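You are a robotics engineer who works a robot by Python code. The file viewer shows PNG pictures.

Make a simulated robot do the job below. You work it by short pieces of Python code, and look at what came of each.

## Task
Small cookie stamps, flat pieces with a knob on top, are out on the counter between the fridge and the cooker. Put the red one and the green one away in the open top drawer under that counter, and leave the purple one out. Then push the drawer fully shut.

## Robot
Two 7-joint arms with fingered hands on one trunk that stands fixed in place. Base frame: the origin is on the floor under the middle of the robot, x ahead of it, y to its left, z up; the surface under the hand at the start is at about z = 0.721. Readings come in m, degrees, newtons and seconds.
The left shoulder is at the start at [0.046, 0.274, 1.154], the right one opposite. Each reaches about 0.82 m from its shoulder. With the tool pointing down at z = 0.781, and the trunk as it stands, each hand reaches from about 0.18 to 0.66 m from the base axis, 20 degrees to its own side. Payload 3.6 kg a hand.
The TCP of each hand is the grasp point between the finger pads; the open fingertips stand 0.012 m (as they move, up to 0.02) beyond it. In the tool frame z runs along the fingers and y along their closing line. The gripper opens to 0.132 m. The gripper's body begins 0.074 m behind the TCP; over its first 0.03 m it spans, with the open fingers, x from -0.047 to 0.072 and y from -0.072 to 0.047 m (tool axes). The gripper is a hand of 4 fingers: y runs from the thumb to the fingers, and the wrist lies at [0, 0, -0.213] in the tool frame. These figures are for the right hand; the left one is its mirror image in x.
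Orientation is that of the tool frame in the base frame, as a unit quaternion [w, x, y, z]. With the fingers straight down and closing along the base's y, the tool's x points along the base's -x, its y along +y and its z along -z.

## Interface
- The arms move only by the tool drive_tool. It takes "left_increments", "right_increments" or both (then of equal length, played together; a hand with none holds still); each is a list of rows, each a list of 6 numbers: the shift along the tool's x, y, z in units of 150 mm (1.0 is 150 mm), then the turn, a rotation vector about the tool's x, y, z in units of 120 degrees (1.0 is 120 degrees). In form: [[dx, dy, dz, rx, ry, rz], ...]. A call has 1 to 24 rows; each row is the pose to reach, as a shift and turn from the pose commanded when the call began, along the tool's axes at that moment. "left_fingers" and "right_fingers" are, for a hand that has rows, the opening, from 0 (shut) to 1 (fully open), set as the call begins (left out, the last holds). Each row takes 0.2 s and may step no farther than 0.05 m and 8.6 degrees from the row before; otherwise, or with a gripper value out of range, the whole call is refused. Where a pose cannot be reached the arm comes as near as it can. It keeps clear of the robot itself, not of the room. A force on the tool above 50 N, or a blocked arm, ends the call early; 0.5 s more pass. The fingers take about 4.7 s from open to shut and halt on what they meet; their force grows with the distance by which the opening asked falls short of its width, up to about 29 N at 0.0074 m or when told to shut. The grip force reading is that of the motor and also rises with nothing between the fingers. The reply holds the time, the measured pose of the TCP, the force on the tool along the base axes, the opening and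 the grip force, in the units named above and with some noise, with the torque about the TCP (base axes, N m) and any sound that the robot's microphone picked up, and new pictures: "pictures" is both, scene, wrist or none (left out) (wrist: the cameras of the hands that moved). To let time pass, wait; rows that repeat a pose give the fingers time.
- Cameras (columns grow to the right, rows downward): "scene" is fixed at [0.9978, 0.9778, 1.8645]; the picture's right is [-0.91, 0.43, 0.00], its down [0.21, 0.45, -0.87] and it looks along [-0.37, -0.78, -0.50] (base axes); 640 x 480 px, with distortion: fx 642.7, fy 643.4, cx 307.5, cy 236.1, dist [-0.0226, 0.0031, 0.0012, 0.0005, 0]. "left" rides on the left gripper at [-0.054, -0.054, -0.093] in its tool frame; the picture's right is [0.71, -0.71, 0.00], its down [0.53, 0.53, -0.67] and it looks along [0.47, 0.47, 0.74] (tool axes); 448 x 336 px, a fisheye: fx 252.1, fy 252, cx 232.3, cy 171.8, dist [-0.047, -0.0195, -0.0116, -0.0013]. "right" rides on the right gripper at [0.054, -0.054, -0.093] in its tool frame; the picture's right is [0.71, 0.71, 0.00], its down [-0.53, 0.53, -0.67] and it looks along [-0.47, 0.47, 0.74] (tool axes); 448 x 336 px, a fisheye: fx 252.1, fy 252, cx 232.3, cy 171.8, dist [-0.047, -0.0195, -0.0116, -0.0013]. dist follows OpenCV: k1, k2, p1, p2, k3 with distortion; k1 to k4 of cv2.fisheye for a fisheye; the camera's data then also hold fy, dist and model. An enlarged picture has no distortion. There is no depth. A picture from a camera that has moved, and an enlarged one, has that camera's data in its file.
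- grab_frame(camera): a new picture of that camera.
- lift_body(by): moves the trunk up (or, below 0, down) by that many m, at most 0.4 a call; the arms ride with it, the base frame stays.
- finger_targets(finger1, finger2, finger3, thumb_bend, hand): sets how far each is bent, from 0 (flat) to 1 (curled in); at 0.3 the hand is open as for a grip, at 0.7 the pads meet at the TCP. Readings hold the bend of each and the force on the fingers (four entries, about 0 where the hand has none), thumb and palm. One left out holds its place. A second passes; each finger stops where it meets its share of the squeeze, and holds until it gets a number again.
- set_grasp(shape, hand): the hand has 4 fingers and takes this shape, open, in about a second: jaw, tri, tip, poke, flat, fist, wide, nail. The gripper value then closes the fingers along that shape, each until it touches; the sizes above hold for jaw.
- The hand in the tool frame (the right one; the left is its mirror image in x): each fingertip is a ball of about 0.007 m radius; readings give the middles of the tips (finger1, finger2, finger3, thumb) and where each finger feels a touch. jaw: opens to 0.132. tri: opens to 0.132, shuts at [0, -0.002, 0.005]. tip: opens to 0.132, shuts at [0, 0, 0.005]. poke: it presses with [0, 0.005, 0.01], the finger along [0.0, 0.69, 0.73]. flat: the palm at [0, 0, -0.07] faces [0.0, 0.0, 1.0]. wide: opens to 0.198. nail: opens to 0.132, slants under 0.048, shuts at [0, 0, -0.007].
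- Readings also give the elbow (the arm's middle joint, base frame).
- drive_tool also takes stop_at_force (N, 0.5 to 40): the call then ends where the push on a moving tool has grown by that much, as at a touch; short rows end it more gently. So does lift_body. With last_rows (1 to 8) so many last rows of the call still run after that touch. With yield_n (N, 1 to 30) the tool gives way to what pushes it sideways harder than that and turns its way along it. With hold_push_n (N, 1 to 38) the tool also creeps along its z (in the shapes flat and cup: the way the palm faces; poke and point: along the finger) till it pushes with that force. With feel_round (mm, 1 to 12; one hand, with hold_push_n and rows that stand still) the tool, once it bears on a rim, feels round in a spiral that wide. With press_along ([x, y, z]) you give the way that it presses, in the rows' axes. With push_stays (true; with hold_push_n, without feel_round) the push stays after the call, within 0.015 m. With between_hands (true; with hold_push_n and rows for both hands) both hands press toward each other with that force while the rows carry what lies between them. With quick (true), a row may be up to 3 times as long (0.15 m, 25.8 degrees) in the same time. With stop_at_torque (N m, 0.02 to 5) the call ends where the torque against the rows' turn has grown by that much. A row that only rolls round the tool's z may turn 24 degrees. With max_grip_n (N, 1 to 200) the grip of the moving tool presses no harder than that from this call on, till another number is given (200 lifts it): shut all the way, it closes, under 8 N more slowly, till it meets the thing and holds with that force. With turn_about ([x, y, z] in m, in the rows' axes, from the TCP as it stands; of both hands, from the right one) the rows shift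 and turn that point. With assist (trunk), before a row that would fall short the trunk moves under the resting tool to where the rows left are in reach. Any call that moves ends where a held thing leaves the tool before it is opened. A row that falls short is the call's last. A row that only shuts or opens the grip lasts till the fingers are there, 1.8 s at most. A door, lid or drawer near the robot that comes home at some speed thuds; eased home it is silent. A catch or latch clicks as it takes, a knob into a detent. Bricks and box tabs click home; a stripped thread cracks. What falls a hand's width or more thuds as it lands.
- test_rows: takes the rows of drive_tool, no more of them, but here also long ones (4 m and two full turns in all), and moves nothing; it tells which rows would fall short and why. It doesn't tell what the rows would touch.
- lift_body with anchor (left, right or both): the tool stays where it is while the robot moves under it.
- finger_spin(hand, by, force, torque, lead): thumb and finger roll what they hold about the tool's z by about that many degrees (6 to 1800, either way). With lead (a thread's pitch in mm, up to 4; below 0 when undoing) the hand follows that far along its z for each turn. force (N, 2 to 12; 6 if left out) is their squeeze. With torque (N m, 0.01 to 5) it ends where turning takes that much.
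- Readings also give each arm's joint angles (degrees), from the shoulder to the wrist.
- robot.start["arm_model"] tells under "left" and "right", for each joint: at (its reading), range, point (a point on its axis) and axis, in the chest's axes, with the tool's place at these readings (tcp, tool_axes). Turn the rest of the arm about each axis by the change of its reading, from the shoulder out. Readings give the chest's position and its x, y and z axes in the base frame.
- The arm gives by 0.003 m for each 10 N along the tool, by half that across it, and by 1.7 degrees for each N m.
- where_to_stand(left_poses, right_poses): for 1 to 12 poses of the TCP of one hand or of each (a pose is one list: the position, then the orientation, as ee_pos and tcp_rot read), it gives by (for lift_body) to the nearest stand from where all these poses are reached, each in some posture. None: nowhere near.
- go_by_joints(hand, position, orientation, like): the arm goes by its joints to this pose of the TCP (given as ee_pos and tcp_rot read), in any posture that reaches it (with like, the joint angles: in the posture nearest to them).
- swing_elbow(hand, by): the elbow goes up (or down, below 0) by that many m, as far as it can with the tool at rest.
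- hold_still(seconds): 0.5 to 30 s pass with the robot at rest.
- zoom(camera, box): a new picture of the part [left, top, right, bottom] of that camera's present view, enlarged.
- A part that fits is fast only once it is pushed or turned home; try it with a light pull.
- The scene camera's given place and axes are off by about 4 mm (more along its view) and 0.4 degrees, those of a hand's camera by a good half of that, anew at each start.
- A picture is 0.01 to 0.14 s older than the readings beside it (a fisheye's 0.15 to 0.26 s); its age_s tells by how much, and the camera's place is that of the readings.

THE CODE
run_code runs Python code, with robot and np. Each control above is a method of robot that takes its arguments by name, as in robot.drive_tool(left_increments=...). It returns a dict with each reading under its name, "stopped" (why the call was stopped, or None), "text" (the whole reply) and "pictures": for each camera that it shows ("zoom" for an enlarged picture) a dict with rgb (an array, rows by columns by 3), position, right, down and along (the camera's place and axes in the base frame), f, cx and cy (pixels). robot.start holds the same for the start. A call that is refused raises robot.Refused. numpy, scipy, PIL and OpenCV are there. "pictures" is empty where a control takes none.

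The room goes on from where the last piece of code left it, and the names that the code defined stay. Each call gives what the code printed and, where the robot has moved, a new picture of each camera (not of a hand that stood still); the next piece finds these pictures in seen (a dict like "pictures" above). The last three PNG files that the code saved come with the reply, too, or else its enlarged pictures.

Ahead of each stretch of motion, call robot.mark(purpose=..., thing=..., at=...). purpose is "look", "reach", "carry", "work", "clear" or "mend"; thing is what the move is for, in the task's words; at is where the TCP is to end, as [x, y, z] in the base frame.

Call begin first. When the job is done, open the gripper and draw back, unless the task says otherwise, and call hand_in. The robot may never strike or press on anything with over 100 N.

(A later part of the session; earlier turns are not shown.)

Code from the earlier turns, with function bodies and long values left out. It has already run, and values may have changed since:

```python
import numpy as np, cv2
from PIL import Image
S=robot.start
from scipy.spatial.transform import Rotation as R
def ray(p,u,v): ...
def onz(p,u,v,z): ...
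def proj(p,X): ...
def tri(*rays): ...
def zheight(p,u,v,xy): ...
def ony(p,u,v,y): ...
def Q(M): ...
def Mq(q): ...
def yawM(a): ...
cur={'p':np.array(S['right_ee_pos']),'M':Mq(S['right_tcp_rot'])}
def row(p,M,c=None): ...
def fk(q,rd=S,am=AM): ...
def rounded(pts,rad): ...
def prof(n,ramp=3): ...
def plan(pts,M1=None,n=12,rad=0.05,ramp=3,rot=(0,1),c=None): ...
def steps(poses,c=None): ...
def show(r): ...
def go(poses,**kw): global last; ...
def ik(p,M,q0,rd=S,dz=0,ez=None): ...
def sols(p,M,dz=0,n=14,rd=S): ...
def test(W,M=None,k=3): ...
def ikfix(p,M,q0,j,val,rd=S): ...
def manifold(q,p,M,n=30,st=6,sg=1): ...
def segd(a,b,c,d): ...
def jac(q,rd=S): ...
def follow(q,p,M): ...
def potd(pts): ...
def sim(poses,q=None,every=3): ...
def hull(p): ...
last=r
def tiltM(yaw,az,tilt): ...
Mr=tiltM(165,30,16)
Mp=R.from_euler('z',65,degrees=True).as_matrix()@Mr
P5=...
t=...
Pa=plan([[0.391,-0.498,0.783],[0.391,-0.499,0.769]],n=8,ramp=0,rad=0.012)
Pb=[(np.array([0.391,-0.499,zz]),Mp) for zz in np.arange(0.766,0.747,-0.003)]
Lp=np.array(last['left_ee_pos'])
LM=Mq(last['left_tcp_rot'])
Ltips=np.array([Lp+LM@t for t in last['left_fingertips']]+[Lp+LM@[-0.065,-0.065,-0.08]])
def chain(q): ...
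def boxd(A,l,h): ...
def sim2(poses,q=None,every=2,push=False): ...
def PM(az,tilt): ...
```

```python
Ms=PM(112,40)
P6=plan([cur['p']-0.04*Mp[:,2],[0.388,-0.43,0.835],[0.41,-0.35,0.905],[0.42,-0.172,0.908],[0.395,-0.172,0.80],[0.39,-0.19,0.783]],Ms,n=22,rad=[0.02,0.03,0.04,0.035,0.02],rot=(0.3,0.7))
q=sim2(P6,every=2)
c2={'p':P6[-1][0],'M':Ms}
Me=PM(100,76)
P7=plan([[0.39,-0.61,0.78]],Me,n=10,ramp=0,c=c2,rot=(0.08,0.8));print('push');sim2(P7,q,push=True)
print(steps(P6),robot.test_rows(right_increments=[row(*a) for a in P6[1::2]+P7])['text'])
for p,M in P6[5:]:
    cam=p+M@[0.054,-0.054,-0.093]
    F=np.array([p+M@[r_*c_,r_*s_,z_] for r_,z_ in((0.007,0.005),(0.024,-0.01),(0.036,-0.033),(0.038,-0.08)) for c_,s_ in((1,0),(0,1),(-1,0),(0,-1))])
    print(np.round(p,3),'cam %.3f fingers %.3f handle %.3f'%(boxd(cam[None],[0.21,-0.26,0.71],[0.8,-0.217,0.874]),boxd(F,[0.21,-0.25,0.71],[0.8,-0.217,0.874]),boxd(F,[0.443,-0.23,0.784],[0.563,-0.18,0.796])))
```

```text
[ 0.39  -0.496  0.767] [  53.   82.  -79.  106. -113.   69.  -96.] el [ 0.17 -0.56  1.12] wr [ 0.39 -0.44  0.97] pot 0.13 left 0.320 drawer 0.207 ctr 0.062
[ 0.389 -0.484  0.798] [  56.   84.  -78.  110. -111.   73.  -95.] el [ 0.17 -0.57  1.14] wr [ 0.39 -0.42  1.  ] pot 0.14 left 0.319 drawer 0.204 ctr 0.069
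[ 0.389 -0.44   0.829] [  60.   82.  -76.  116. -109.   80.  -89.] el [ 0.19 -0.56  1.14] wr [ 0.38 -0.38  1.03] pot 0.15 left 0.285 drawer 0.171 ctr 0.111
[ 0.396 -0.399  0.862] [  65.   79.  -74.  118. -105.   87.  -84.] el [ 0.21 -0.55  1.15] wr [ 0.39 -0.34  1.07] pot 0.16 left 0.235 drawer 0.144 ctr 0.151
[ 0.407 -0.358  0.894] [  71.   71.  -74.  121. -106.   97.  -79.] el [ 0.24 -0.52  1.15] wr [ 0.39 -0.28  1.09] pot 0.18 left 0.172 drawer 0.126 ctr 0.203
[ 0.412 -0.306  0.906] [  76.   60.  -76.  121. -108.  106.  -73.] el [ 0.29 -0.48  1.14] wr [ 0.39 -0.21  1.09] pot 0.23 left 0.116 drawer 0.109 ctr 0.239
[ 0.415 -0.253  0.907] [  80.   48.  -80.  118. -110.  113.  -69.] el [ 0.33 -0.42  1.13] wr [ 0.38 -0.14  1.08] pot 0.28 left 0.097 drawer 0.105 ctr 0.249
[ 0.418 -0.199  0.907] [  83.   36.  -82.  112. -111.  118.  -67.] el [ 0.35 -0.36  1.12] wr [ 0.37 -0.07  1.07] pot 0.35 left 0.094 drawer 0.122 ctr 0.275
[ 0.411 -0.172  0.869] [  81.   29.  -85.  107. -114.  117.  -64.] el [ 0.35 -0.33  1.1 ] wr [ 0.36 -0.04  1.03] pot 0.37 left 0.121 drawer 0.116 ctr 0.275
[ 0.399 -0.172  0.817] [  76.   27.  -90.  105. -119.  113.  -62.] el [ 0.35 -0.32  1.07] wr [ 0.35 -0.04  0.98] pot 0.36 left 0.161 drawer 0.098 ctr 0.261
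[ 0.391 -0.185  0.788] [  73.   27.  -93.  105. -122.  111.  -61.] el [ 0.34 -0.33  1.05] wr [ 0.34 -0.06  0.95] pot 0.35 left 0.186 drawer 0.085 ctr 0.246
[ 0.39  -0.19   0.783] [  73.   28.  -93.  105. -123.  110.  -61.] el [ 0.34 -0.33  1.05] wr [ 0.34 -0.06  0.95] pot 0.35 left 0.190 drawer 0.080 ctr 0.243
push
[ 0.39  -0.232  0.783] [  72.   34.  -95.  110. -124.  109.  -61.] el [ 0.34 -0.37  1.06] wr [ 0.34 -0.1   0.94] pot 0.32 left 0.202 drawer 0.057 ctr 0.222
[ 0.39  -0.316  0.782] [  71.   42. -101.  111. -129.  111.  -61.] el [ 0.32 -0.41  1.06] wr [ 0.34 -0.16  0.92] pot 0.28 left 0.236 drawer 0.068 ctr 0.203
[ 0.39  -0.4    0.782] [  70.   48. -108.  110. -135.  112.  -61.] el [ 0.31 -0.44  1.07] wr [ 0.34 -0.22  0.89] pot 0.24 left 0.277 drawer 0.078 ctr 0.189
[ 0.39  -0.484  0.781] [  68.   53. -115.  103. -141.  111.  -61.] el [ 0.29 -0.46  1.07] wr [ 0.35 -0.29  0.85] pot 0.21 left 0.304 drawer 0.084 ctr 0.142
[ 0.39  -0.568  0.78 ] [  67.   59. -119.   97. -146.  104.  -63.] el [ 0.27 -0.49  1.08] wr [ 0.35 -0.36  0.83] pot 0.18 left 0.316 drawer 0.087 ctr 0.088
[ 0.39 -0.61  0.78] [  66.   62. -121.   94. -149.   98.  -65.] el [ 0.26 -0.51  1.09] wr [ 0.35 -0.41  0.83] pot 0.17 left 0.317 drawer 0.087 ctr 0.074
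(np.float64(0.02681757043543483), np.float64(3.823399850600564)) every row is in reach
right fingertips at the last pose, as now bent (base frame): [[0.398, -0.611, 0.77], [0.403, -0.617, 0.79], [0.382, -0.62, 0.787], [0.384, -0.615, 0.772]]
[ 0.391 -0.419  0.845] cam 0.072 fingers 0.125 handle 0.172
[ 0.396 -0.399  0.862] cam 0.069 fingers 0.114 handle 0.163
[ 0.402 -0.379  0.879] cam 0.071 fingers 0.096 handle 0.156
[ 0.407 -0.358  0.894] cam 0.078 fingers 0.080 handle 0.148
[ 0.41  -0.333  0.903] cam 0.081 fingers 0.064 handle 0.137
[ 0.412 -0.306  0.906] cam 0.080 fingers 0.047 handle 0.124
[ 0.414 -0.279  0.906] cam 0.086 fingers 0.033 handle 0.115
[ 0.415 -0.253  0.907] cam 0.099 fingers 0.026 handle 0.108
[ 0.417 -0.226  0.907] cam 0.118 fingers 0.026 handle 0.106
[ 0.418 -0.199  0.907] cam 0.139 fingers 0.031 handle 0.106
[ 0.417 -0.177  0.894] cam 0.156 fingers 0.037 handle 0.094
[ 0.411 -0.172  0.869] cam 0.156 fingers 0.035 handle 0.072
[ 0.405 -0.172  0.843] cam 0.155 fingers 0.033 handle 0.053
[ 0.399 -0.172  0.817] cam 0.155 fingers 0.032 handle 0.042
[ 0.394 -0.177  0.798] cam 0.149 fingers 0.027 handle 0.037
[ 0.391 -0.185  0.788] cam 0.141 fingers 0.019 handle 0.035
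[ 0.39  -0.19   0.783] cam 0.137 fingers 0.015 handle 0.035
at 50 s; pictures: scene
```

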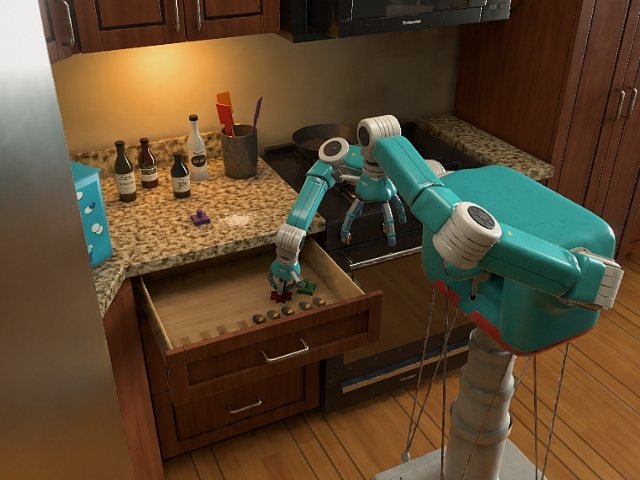

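```python
Pc=plan([cur['p']-0.042*Mp[:,2],[0.388,-0.44,0.832]],n=5,ramp=2,rad=0.02)
c1={'p':Pc[-1][0],'M':Pc[-1][1]}
P6=plan([[0.41,-0.35,0.908],[0.42,-0.164,0.91],[0.395,-0.164,0.80],[0.39,-0.182,0.783]],Ms,n=18,rad=[0.04,0.04,0.02],rot=(0.12,0.66),c=c1)
t=robot.test_rows(right_increments=[row(*a) for a in Pc+P6])['text'];print(t)
if 'every row' in t:
    robot.mark(purpose='clear',thing='red cookie stamp',at=[0.388,-0.44,0.832])
    r=go([(cur['p'],cur['M'])],right_fingers=0.30)
    r=go(Pc)
    if not r['stopped']:
        robot.mark(purpose='reach',thing='top drawer',at=[0.39,-0.182,0.783])
        r=go(P6,right_fingers=0.0)
    s10=robot.zoom(camera='scene',box=[230,250,410,385])['pictures']['zoom']
```

```text
every row is in reach
right fingertips at the last pose, as now bent (base frame): [[0.396, -0.176, 0.775], [0.405, -0.19, 0.787], [0.385, -0.196, 0.785], [0.383, -0.184, 0.775]]
stopped: None
clock: 51.1
right_ee_pos: [0.3899, -0.4983, 0.7589]
right_tcp_rot: [0.132, 0.896, 0.42, -0.051]
right_wrist_force: [-0.8, -0.2, 0.3]
right_mean force: [0.0, 0.0, 0.52]
right_ft_torque: [0.0, 0.03, 0.02]
right_gripper_width: 0.0386
right_finger_force: 0.1
right_shape: jaw
right_bend: [0.58, 0.58, 0.58, 0.58]
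right_finger forces: [0.0, 0.0, 0.0, 0.0, 0.0, 0.0]
right_fingertips: [[0.0254, -0.0002, 0.006], [0.0, 0.0266, 0.0049], [-0.026, -0.0003, 0.0046], [-0.0001, -0.0261, 0.005]]
right_joint angles: [52.2, 81.5, -79.5, 104.9, -113.8, 68.5, -96.2]
right_elbow: [0.1713, -0.5666, 1.1181]
right joints allow a turn about the tool's z of: [310.0, -80.0]
trunk travel left (down, up): [-0.404, 0.271]
chest position: [0.0092, 0.0003, 1.1265]
chest axes: [[0.9993, 0.0, -0.037], [0.0, 1.0, 0.0001], [0.037, -0.0001, 0.9993]]
stops so far: 1, the hardest at 65 N
stopped: None
clock: 52.5
right_ee_pos: [0.3879, -0.4422, 0.8311]
right_tcp_rot: [0.132, 0.896, 0.42, -0.051]
right_wrist_force: [-0.7, 0.0, 0.0]
right_ft_torque: [0.0, -0.01, -0.02]
right_gripper_width: 0.0389
right_finger_force: 0.1
right_shape: jaw
right_bend: [0.58, 0.58, 0.58, 0.58]
right_finger forces: [0.0, 0.0, 0.1, 0.0, 0.1, 0.0]
right_fingertips: [[0.0254, -0.0002, 0.006], [0.0, 0.0266, 0.0049], [-0.026, -0.0003, 0.0046], [-0.0001, -0.0261, 0.005]]
right_joint angles: [59.2, 83.2, -75.4, 116.6, -109.0, 80.5, -89.1]
right_elbow: [0.1801, -0.5617, 1.1467]
right joints allow a turn about the tool's z of: [280.0, -80.0]
trunk travel left (down, up): [-0.404, 0.271]
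chest position: [0.0092, 0.0004, 1.1265]
chest axes: [[0.9993, 0.0, -0.037], [0.0, 1.0, 0.0], [0.037, 0.0, 0.9993]]
stops so far: 1, the hardest at 65 N
stopped: None
clock: 56.6
right_ee_pos: [0.388, -0.1806, 0.7839]
right_tcp_rot: [0.336, 0.784, 0.518, -0.065]
right_wrist_force: [-1.0, 0.0, -0.2]
right_ft_torque: [-0.01, 0.01, 0.04]
right_gripper_width: 0.0001
right_finger_force: 2.5
right_shape: jaw
right_bend: [0.7, 0.69, 0.7, 0.7]
right_finger forces: [0.0, 0.1, 0.1, 0.0, 0.0, 0.0]
right_fingertips: [[0.0062, 0.0, 0.0062], [0.0, 0.0091, 0.0057], [-0.006, 0.0005, 0.0058], [0.0003, -0.0077, 0.0054]]
right_joint angles: [90.2, 22.7, -111.2, 104.6, -107.5, 92.7, -51.7]
right_elbow: [0.3614, -0.2822, 1.1251]
right joints allow a turn about the tool's z of: [230.0, -120.0]
trunk travel left (down, up): [-0.404, 0.271]
chest position: [0.0094, 0.0004, 1.1262]
chest axes: [[0.9993, 0.0, -0.0372], [0.0, 1.0, 0.0], [0.0372, 0.0, 0.9993]]
stops so far: 1, the hardest at 65 N
at 57 s; pictures: scene, right, 092_zoom.png
```

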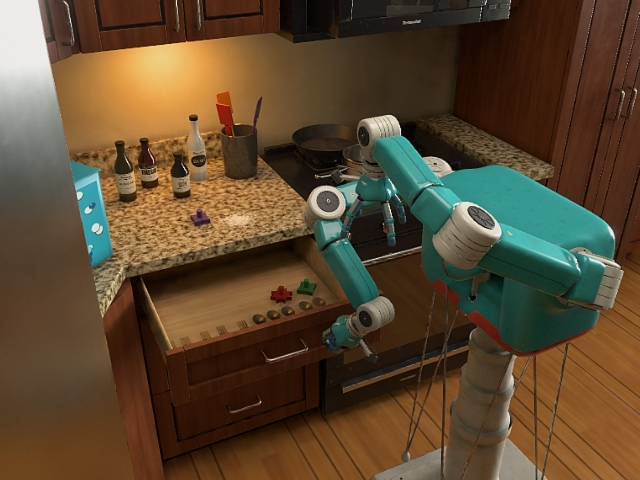

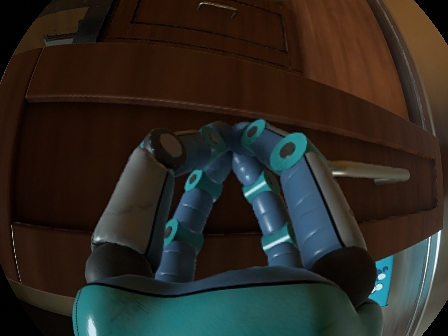

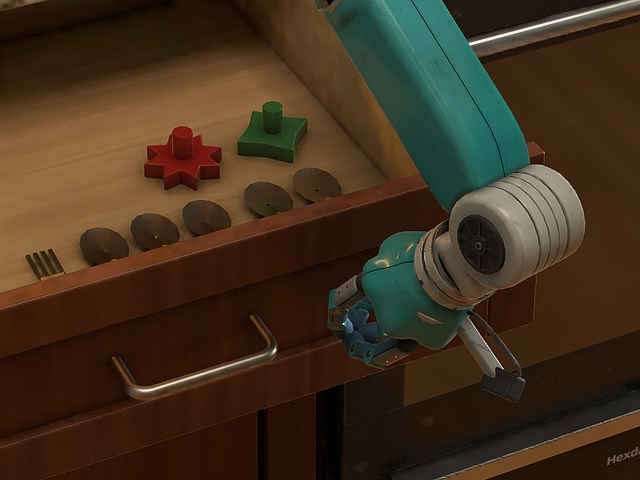

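```python
Me=PM(100,76)
P7=plan([[0.39,-0.545,0.781]],Me,n=24,ramp=6,rot=(0.1,0.92))
t=robot.test_rows(right_increments=[row(*a) for a in P7[1:]]+[row([0.39,-0.615,0.781],Me)])['text'];print(t,steps(P7))
sim2(P7,every=4,push=True)
if 'every row' in t:
    robot.mark(purpose='work',thing='top drawer',at=[0.39,-0.59,0.781])
    r=go(P7)
    s10=robot.zoom(camera='scene',box=[110,200,370,395])['pictures']['zoom']
```

```text
every row is in reach
right fingertips at the last pose, as now bent (base frame): [[0.394, -0.62, 0.775], [0.396, -0.622, 0.784], [0.386, -0.623, 0.783], [0.384, -0.62, 0.774]] (np.float64(0.020166972755559003), np.float64(2.5666937308971143))
[ 0.39  -0.185  0.783] [  90.   23. -111.  104. -108.   92.  -52.] el [ 0.36 -0.28  1.13] wr [ 0.34 -0.06  0.95] pot 0.37 left 0.132 drawer 0.085 ctr 0.323
[ 0.39  -0.225  0.783] [  90.   29. -114.  109. -110.   91.  -52.] el [ 0.36 -0.31  1.13] wr [ 0.34 -0.1   0.94] pot 0.37 left 0.150 drawer 0.057 ctr 0.308
[ 0.39  -0.303  0.782] [  89.   33. -122.  111. -114.   94.  -50.] el [ 0.36 -0.34  1.13] wr [ 0.34 -0.15  0.92] pot 0.36 left 0.181 drawer 0.068 ctr 0.287
[ 0.39  -0.384  0.782] [  87.   37. -130.  109. -118.   96.  -48.] el [ 0.35 -0.37  1.13] wr [ 0.34 -0.2   0.89] pot 0.34 left 0.219 drawer 0.077 ctr 0.221
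[ 0.39  -0.464  0.781] [  84.   41. -137.  104. -123.   97.  -48.] el [ 0.34 -0.39  1.12] wr [ 0.35 -0.27  0.86] pot 0.31 left 0.247 drawer 0.084 ctr 0.158
[ 0.39  -0.528  0.781] [  82.   43. -142.   98. -126.   96.  -48.] el [ 0.33 -0.41  1.11] wr [ 0.35 -0.32  0.83] pot 0.28 left 0.263 drawer 0.087 ctr 0.113
[ 0.39  -0.545  0.781] [  82.   45. -143.   98. -128.   94.  -49.] el [ 0.33 -0.42  1.11] wr [ 0.35 -0.34  0.83] pot 0.28 left 0.268 drawer 0.087 ctr 0.101
stopped: None
clock: 61.7
right_ee_pos: [0.3893, -0.5429, 0.7803]
right_tcp_rot: [0.585, 0.7, 0.366, -0.183]
right_wrist_force: [1.9, 7.1, -0.1]
right_ft_torque: [-0.05, 0.02, 0.04]
right_gripper_width: 0.0067
right_finger_force: 2.9
right_shape: jaw
right_bend: [0.7, 0.7, 0.71, 0.67]
right_finger forces: [0.0, 7.9, 0.1, 0.0, 0.1, 0.0]
right_fingertips: [[0.006, 0.0001, 0.0045], [0.0003, 0.0079, 0.0035], [-0.006, -0.0001, 0.0044], [0.0, -0.0092, 0.0039]]
right_touch: [-, [-0.0013, 0.0059, 0.0085], -, -]
right_joint angles: [78.4, 48.9, -136.8, 98.5, -132.5, 98.5, -51.8]
right_elbow: [0.312, -0.4407, 1.1036]
right joints allow a turn about the tool's z of: [250.0, -120.0]
trunk travel left (down, up): [-0.404, 0.271]
chest position: [0.0089, 0.0004, 1.1252]
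chest axes: [[0.9993, 0.0, -0.0376], [0.0, 1.0, -0.0006], [0.0376, 0.0006, 0.9993]]
stops so far: 1, the hardest at 65 N
at 62 s; pictures: scene, right, 096_zoom.png
```

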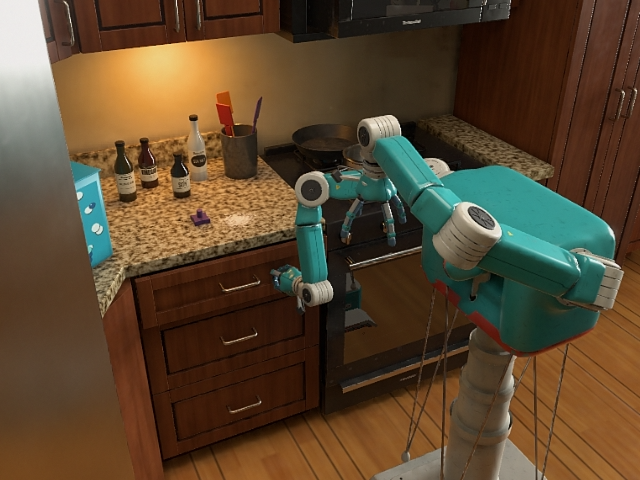

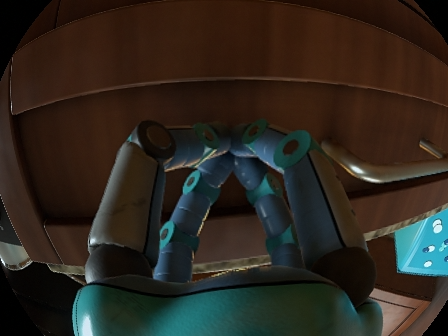

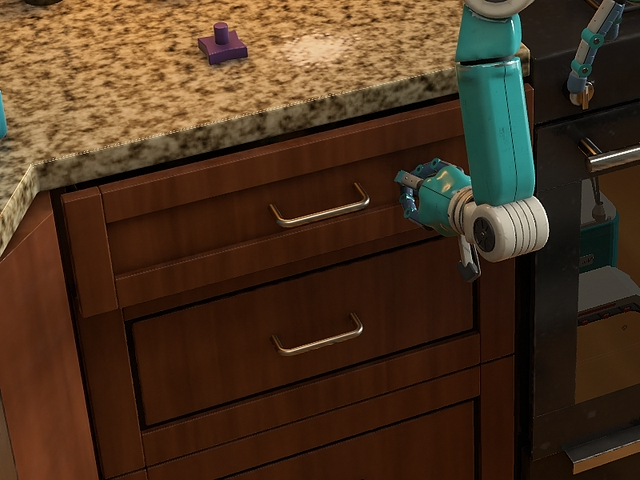

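```python
r=go(plan([[0.39,-0.615,0.781]],n=22,ramp=0),stop_at_force=10)
s11=robot.zoom(camera='scene',box=[110,220,350,400])['pictures']['zoom']
s12=robot.zoom(camera='scene',box=[115,265,235,355])['pictures']['zoom']
```

```text
stopped: stopped in row 6 (right hand): the held thing left the tool; the commanded pose is now the measured one
clock: 65.1
right_ee_pos: [0.3893, -0.5583, 0.7794]
right_tcp_rot: [0.585, 0.699, 0.368, -0.184]
right_wrist_force: [-0.1, 1.3, 0.2]
right_ft_torque: [-0.03, 0.02, 0.0]
right_gripper_width: 0.0002
right_finger_force: 10.0
right_shape: jaw
right_bend: [0.7, 0.7, 0.71, 0.7]
right_finger forces: [0.0, 0.1, 0.0, 0.0, 0.0, 0.0]
right_fingertips: [[0.0047, -0.0002, 0.006], [0.0, 0.0074, 0.0047], [-0.0051, 0.0002, 0.0047], [0.0003, -0.0073, 0.0065]]
right_joint angles: [78.4, 50.5, -138.0, 97.9, -133.9, 96.7, -52.5]
right_elbow: [0.3092, -0.4473, 1.1045]
right joints allow a turn about the tool's z of: [250.0, -120.0]
trunk travel left (down, up): [-0.403, 0.272]
chest position: [0.0088, -0.0, 1.1252]
chest axes: [[0.9993, 0.0, -0.0375], [0.0, 1.0, -0.0002], [0.0375, 0.0002, 0.9993]]
stops so far: 1, the hardest at 65 N
stopped in row 6 (right hand): the held thing left the tool; the commanded pose is now the measured one
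at 65 s; pictures: scene, right, 099_zoom.png, 100_zoom.png
```

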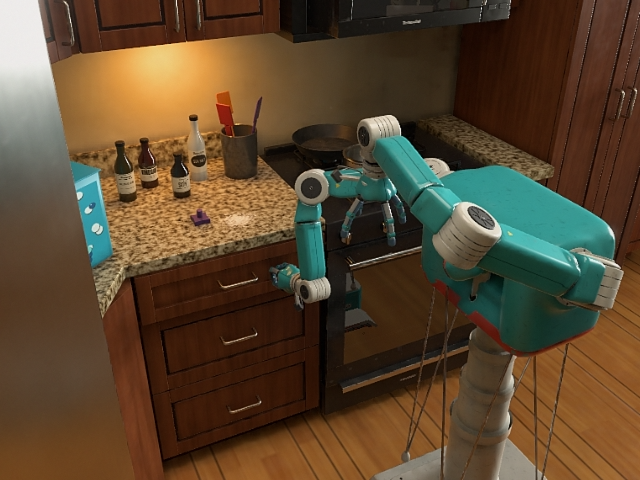

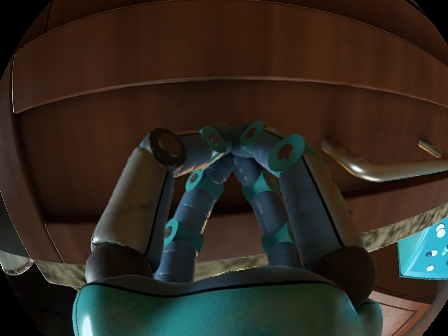

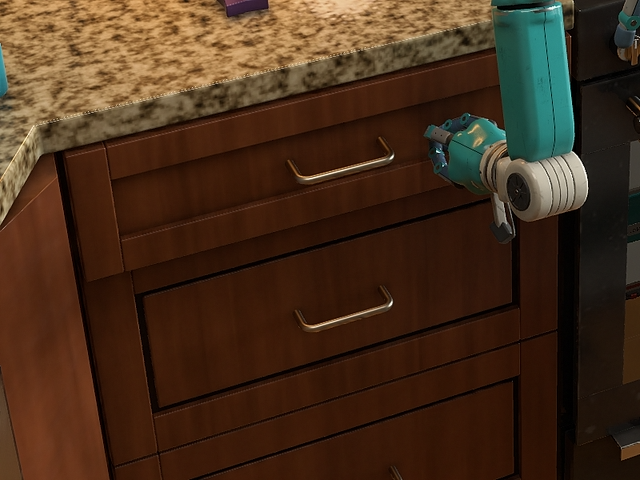

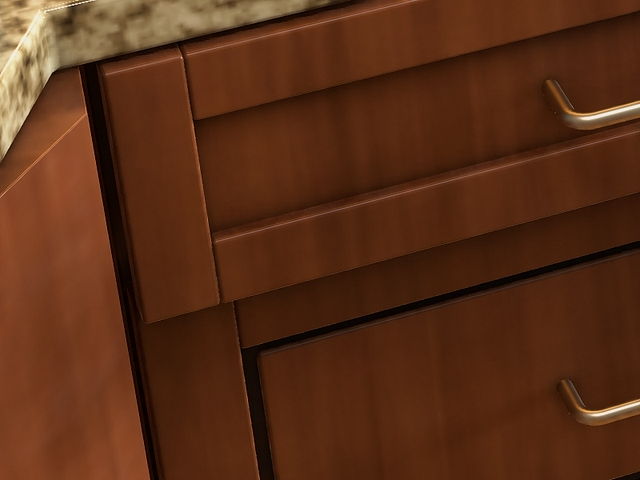

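```python
r=go(plan([[0.39,-0.612,0.780]],n=16,ramp=0),stop_at_force=16)
s11=robot.zoom(camera='scene',box=[110,220,350,400])['pictures']['zoom']
s12=robot.zoom(camera='scene',box=[115,265,235,355])['pictures']['zoom']
```

```text
stopped: stopped in row 14 (right hand): the force on the tool changed by as much as was asked; the commanded pose now lies on the row's line, as far along as the tool got
clock: 68.4
right_ee_pos: [0.3909, -0.5911, 0.7788]
right_tcp_rot: [0.582, 0.701, 0.371, -0.18]
right_wrist_force: [-0.6, 3.9, -0.9]
right_ft_torque: [-0.01, -0.01, 0.0]
right_gripper_width: 0.0002
right_finger_force: 9.7
right_shape: jaw
right_bend: [0.7, 0.7, 0.71, 0.7]
right_finger forces: [0.1, 0.0, 0.0, 0.0, 0.0, 0.0]
right_fingertips: [[0.0047, -0.0002, 0.006], [0.0, 0.0074, 0.0047], [-0.0051, 0.0002, 0.0047], [0.0003, -0.0073, 0.0065]]
right_joint angles: [75.2, 56.7, -134.1, 96.5, -140.5, 95.0, -57.3]
right_elbow: [0.2865, -0.4783, 1.1051]
right joints allow a turn about the tool's z of: [250.0, -120.0]
trunk travel left (down, up): [-0.403, 0.273]
chest position: [0.0089, 0.0008, 1.1249]
chest axes: [[0.9993, 0.0, -0.0377], [0.0, 1.0, -0.0003], [0.0377, 0.0003, 0.9993]]
heard: thud
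stops so far: 1, the hardest at 65 N
stopped in row 14 (right hand): the force on the tool changed by as much as was asked; the commanded pose now lies on the row's line, as far along as the tool got
at 68 s; pictures: scene, right, 103_zoom.png, 104_zoom.png
```

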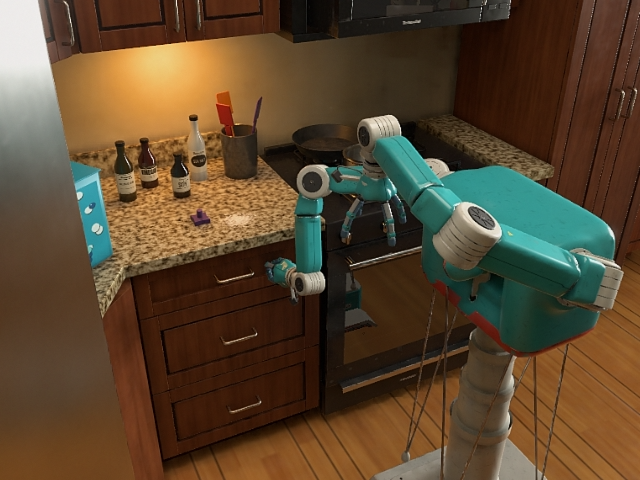

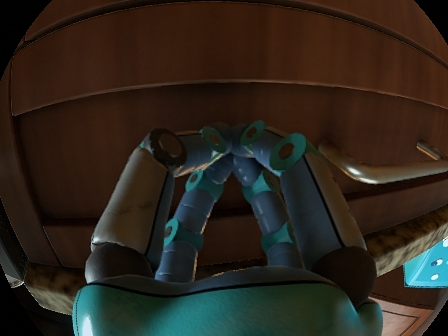

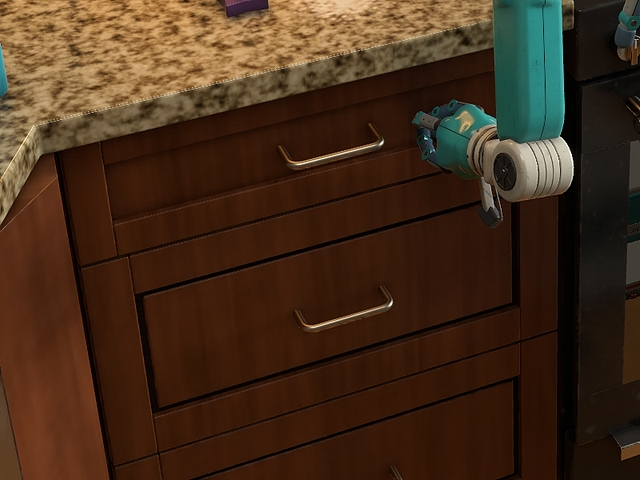

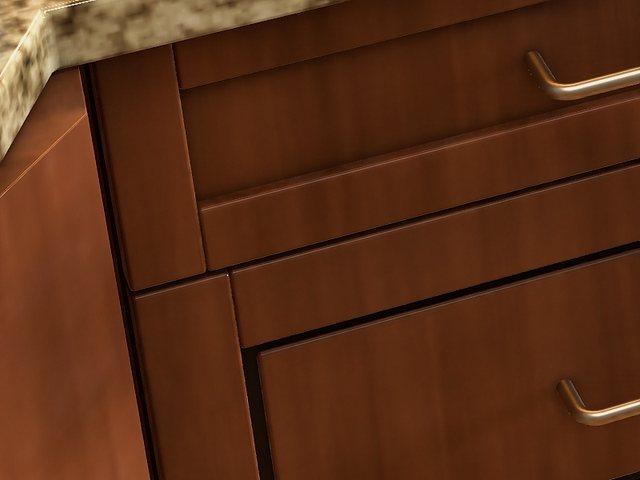

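```python
a=robot.zoom(camera='scene',box=[125,298,185,343])['pictures']['zoom']
b=robot.zoom(camera='right',box=[0,10,110,120])['pictures']['zoom']
n=robot.grab_frame(camera='scene')['pictures']['scene']
d=np.abs(cv2.GaussianBlur(n['rgb'],(3,3),0).astype(int)-cv2.GaussianBlur(S['pictures']['scene']['rgb'],(3,3),0).astype(int)).max(2)
Image.fromarray(np.clip(d*5,0,255).astype(np.uint8)).save('diff.png')
Image.fromarray(a['rgb']).save('a.png');Image.fromarray(b['rgb']).save('b.png')
```

```text
at 68 s; pictures: diff.png, a.png, b.png
```

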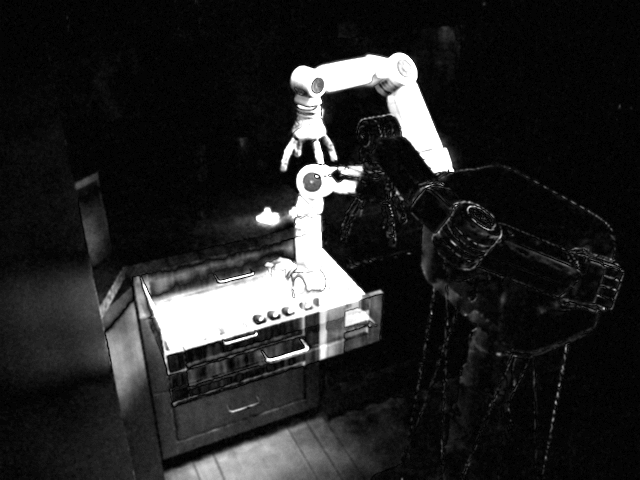

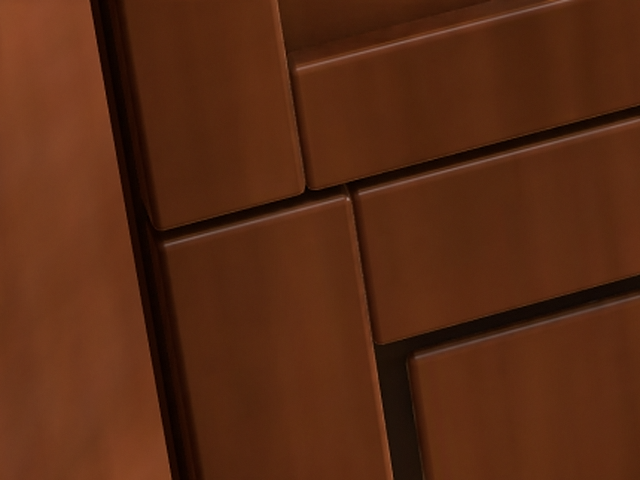

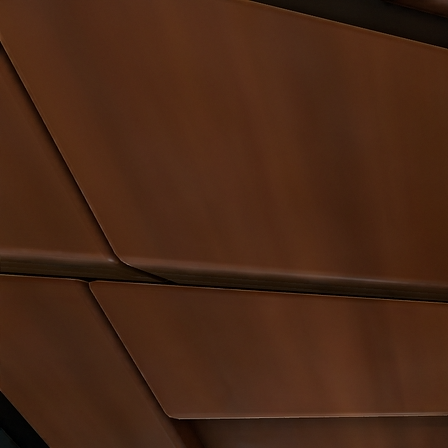

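```python
P8=plan([[0.39,-0.42,0.80]],PM(103,62),n=14,ramp=3,rot=(0.3,1))
t=robot.test_rows(right_increments=[row(*a) for a in P8])['text'];print(t)
if 'every row' in t:
    robot.mark(purpose='clear',thing='top drawer',at=[0.39,-0.42,0.80])
    r=go(P8,right_fingers=1.0)
    a=robot.zoom(camera='scene',box=[125,298,185,343])
    a=robot.zoom(camera='scene',box=[70,110,430,380])
```

```text
every row is in reach
right fingertips at the last pose, as now bent (base frame): [[0.394, -0.425, 0.794], [0.396, -0.427, 0.802], [0.387, -0.429, 0.801], [0.385, -0.426, 0.793]]
stopped: None
clock: 71.6
right_ee_pos: [0.3911, -0.4226, 0.7992]
right_tcp_rot: [0.498, 0.749, 0.412, -0.145]
right_wrist_force: [-1.3, 0.3, -0.6]
right_ft_torque: [-0.02, 0.04, -0.02]
right_gripper_width: 0.1318
right_finger_force: 0.0
right_shape: jaw
right_bend: [0.3, 0.3, 0.3, 0.28]
right_finger forces: [0.0, 0.0, 0.0, 0.0, 0.0, 0.0]
right_fingertips: [[0.0728, 0.0001, 0.005], [0.0002, 0.0726, 0.005], [-0.0735, -0.0003, 0.006], [0.0001, -0.0732, 0.0051]]
right_joint angles: [81.3, 48.0, -121.2, 111.4, -126.1, 105.0, -53.5]
right_elbow: [0.323, -0.4255, 1.1182]
right joints allow a turn about the tool's z of: [230.0, -130.0]
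trunk travel left (down, up): [-0.403, 0.273]
chest position: [0.0091, 0.0003, 1.1249]
chest axes: [[0.9993, 0.0, -0.0379], [0.0, 1.0, 0.0001], [0.0379, -0.0001, 0.9993]]
stops so far: 1, the hardest at 65 N
at 72 s; pictures: scene, right, 111_zoom.png, 112_zoom.png
```

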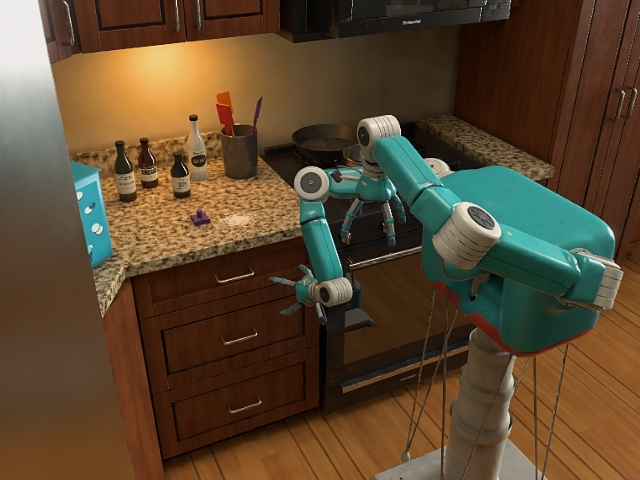

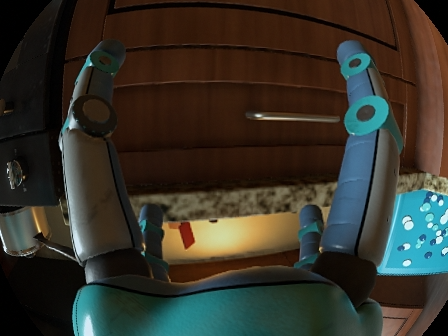

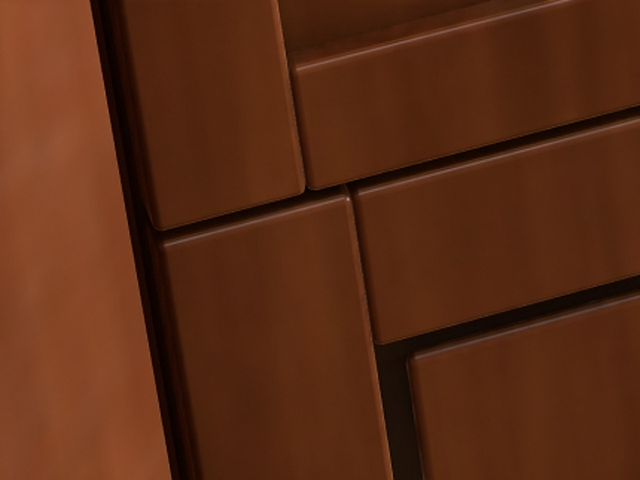

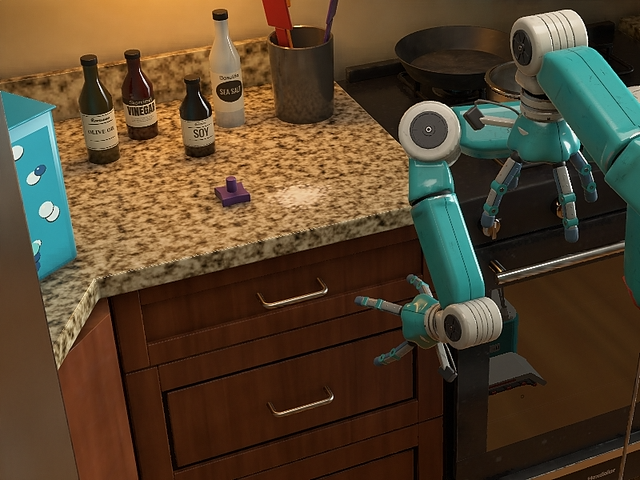

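Request:
hand_in()

```text
Handed in.
```

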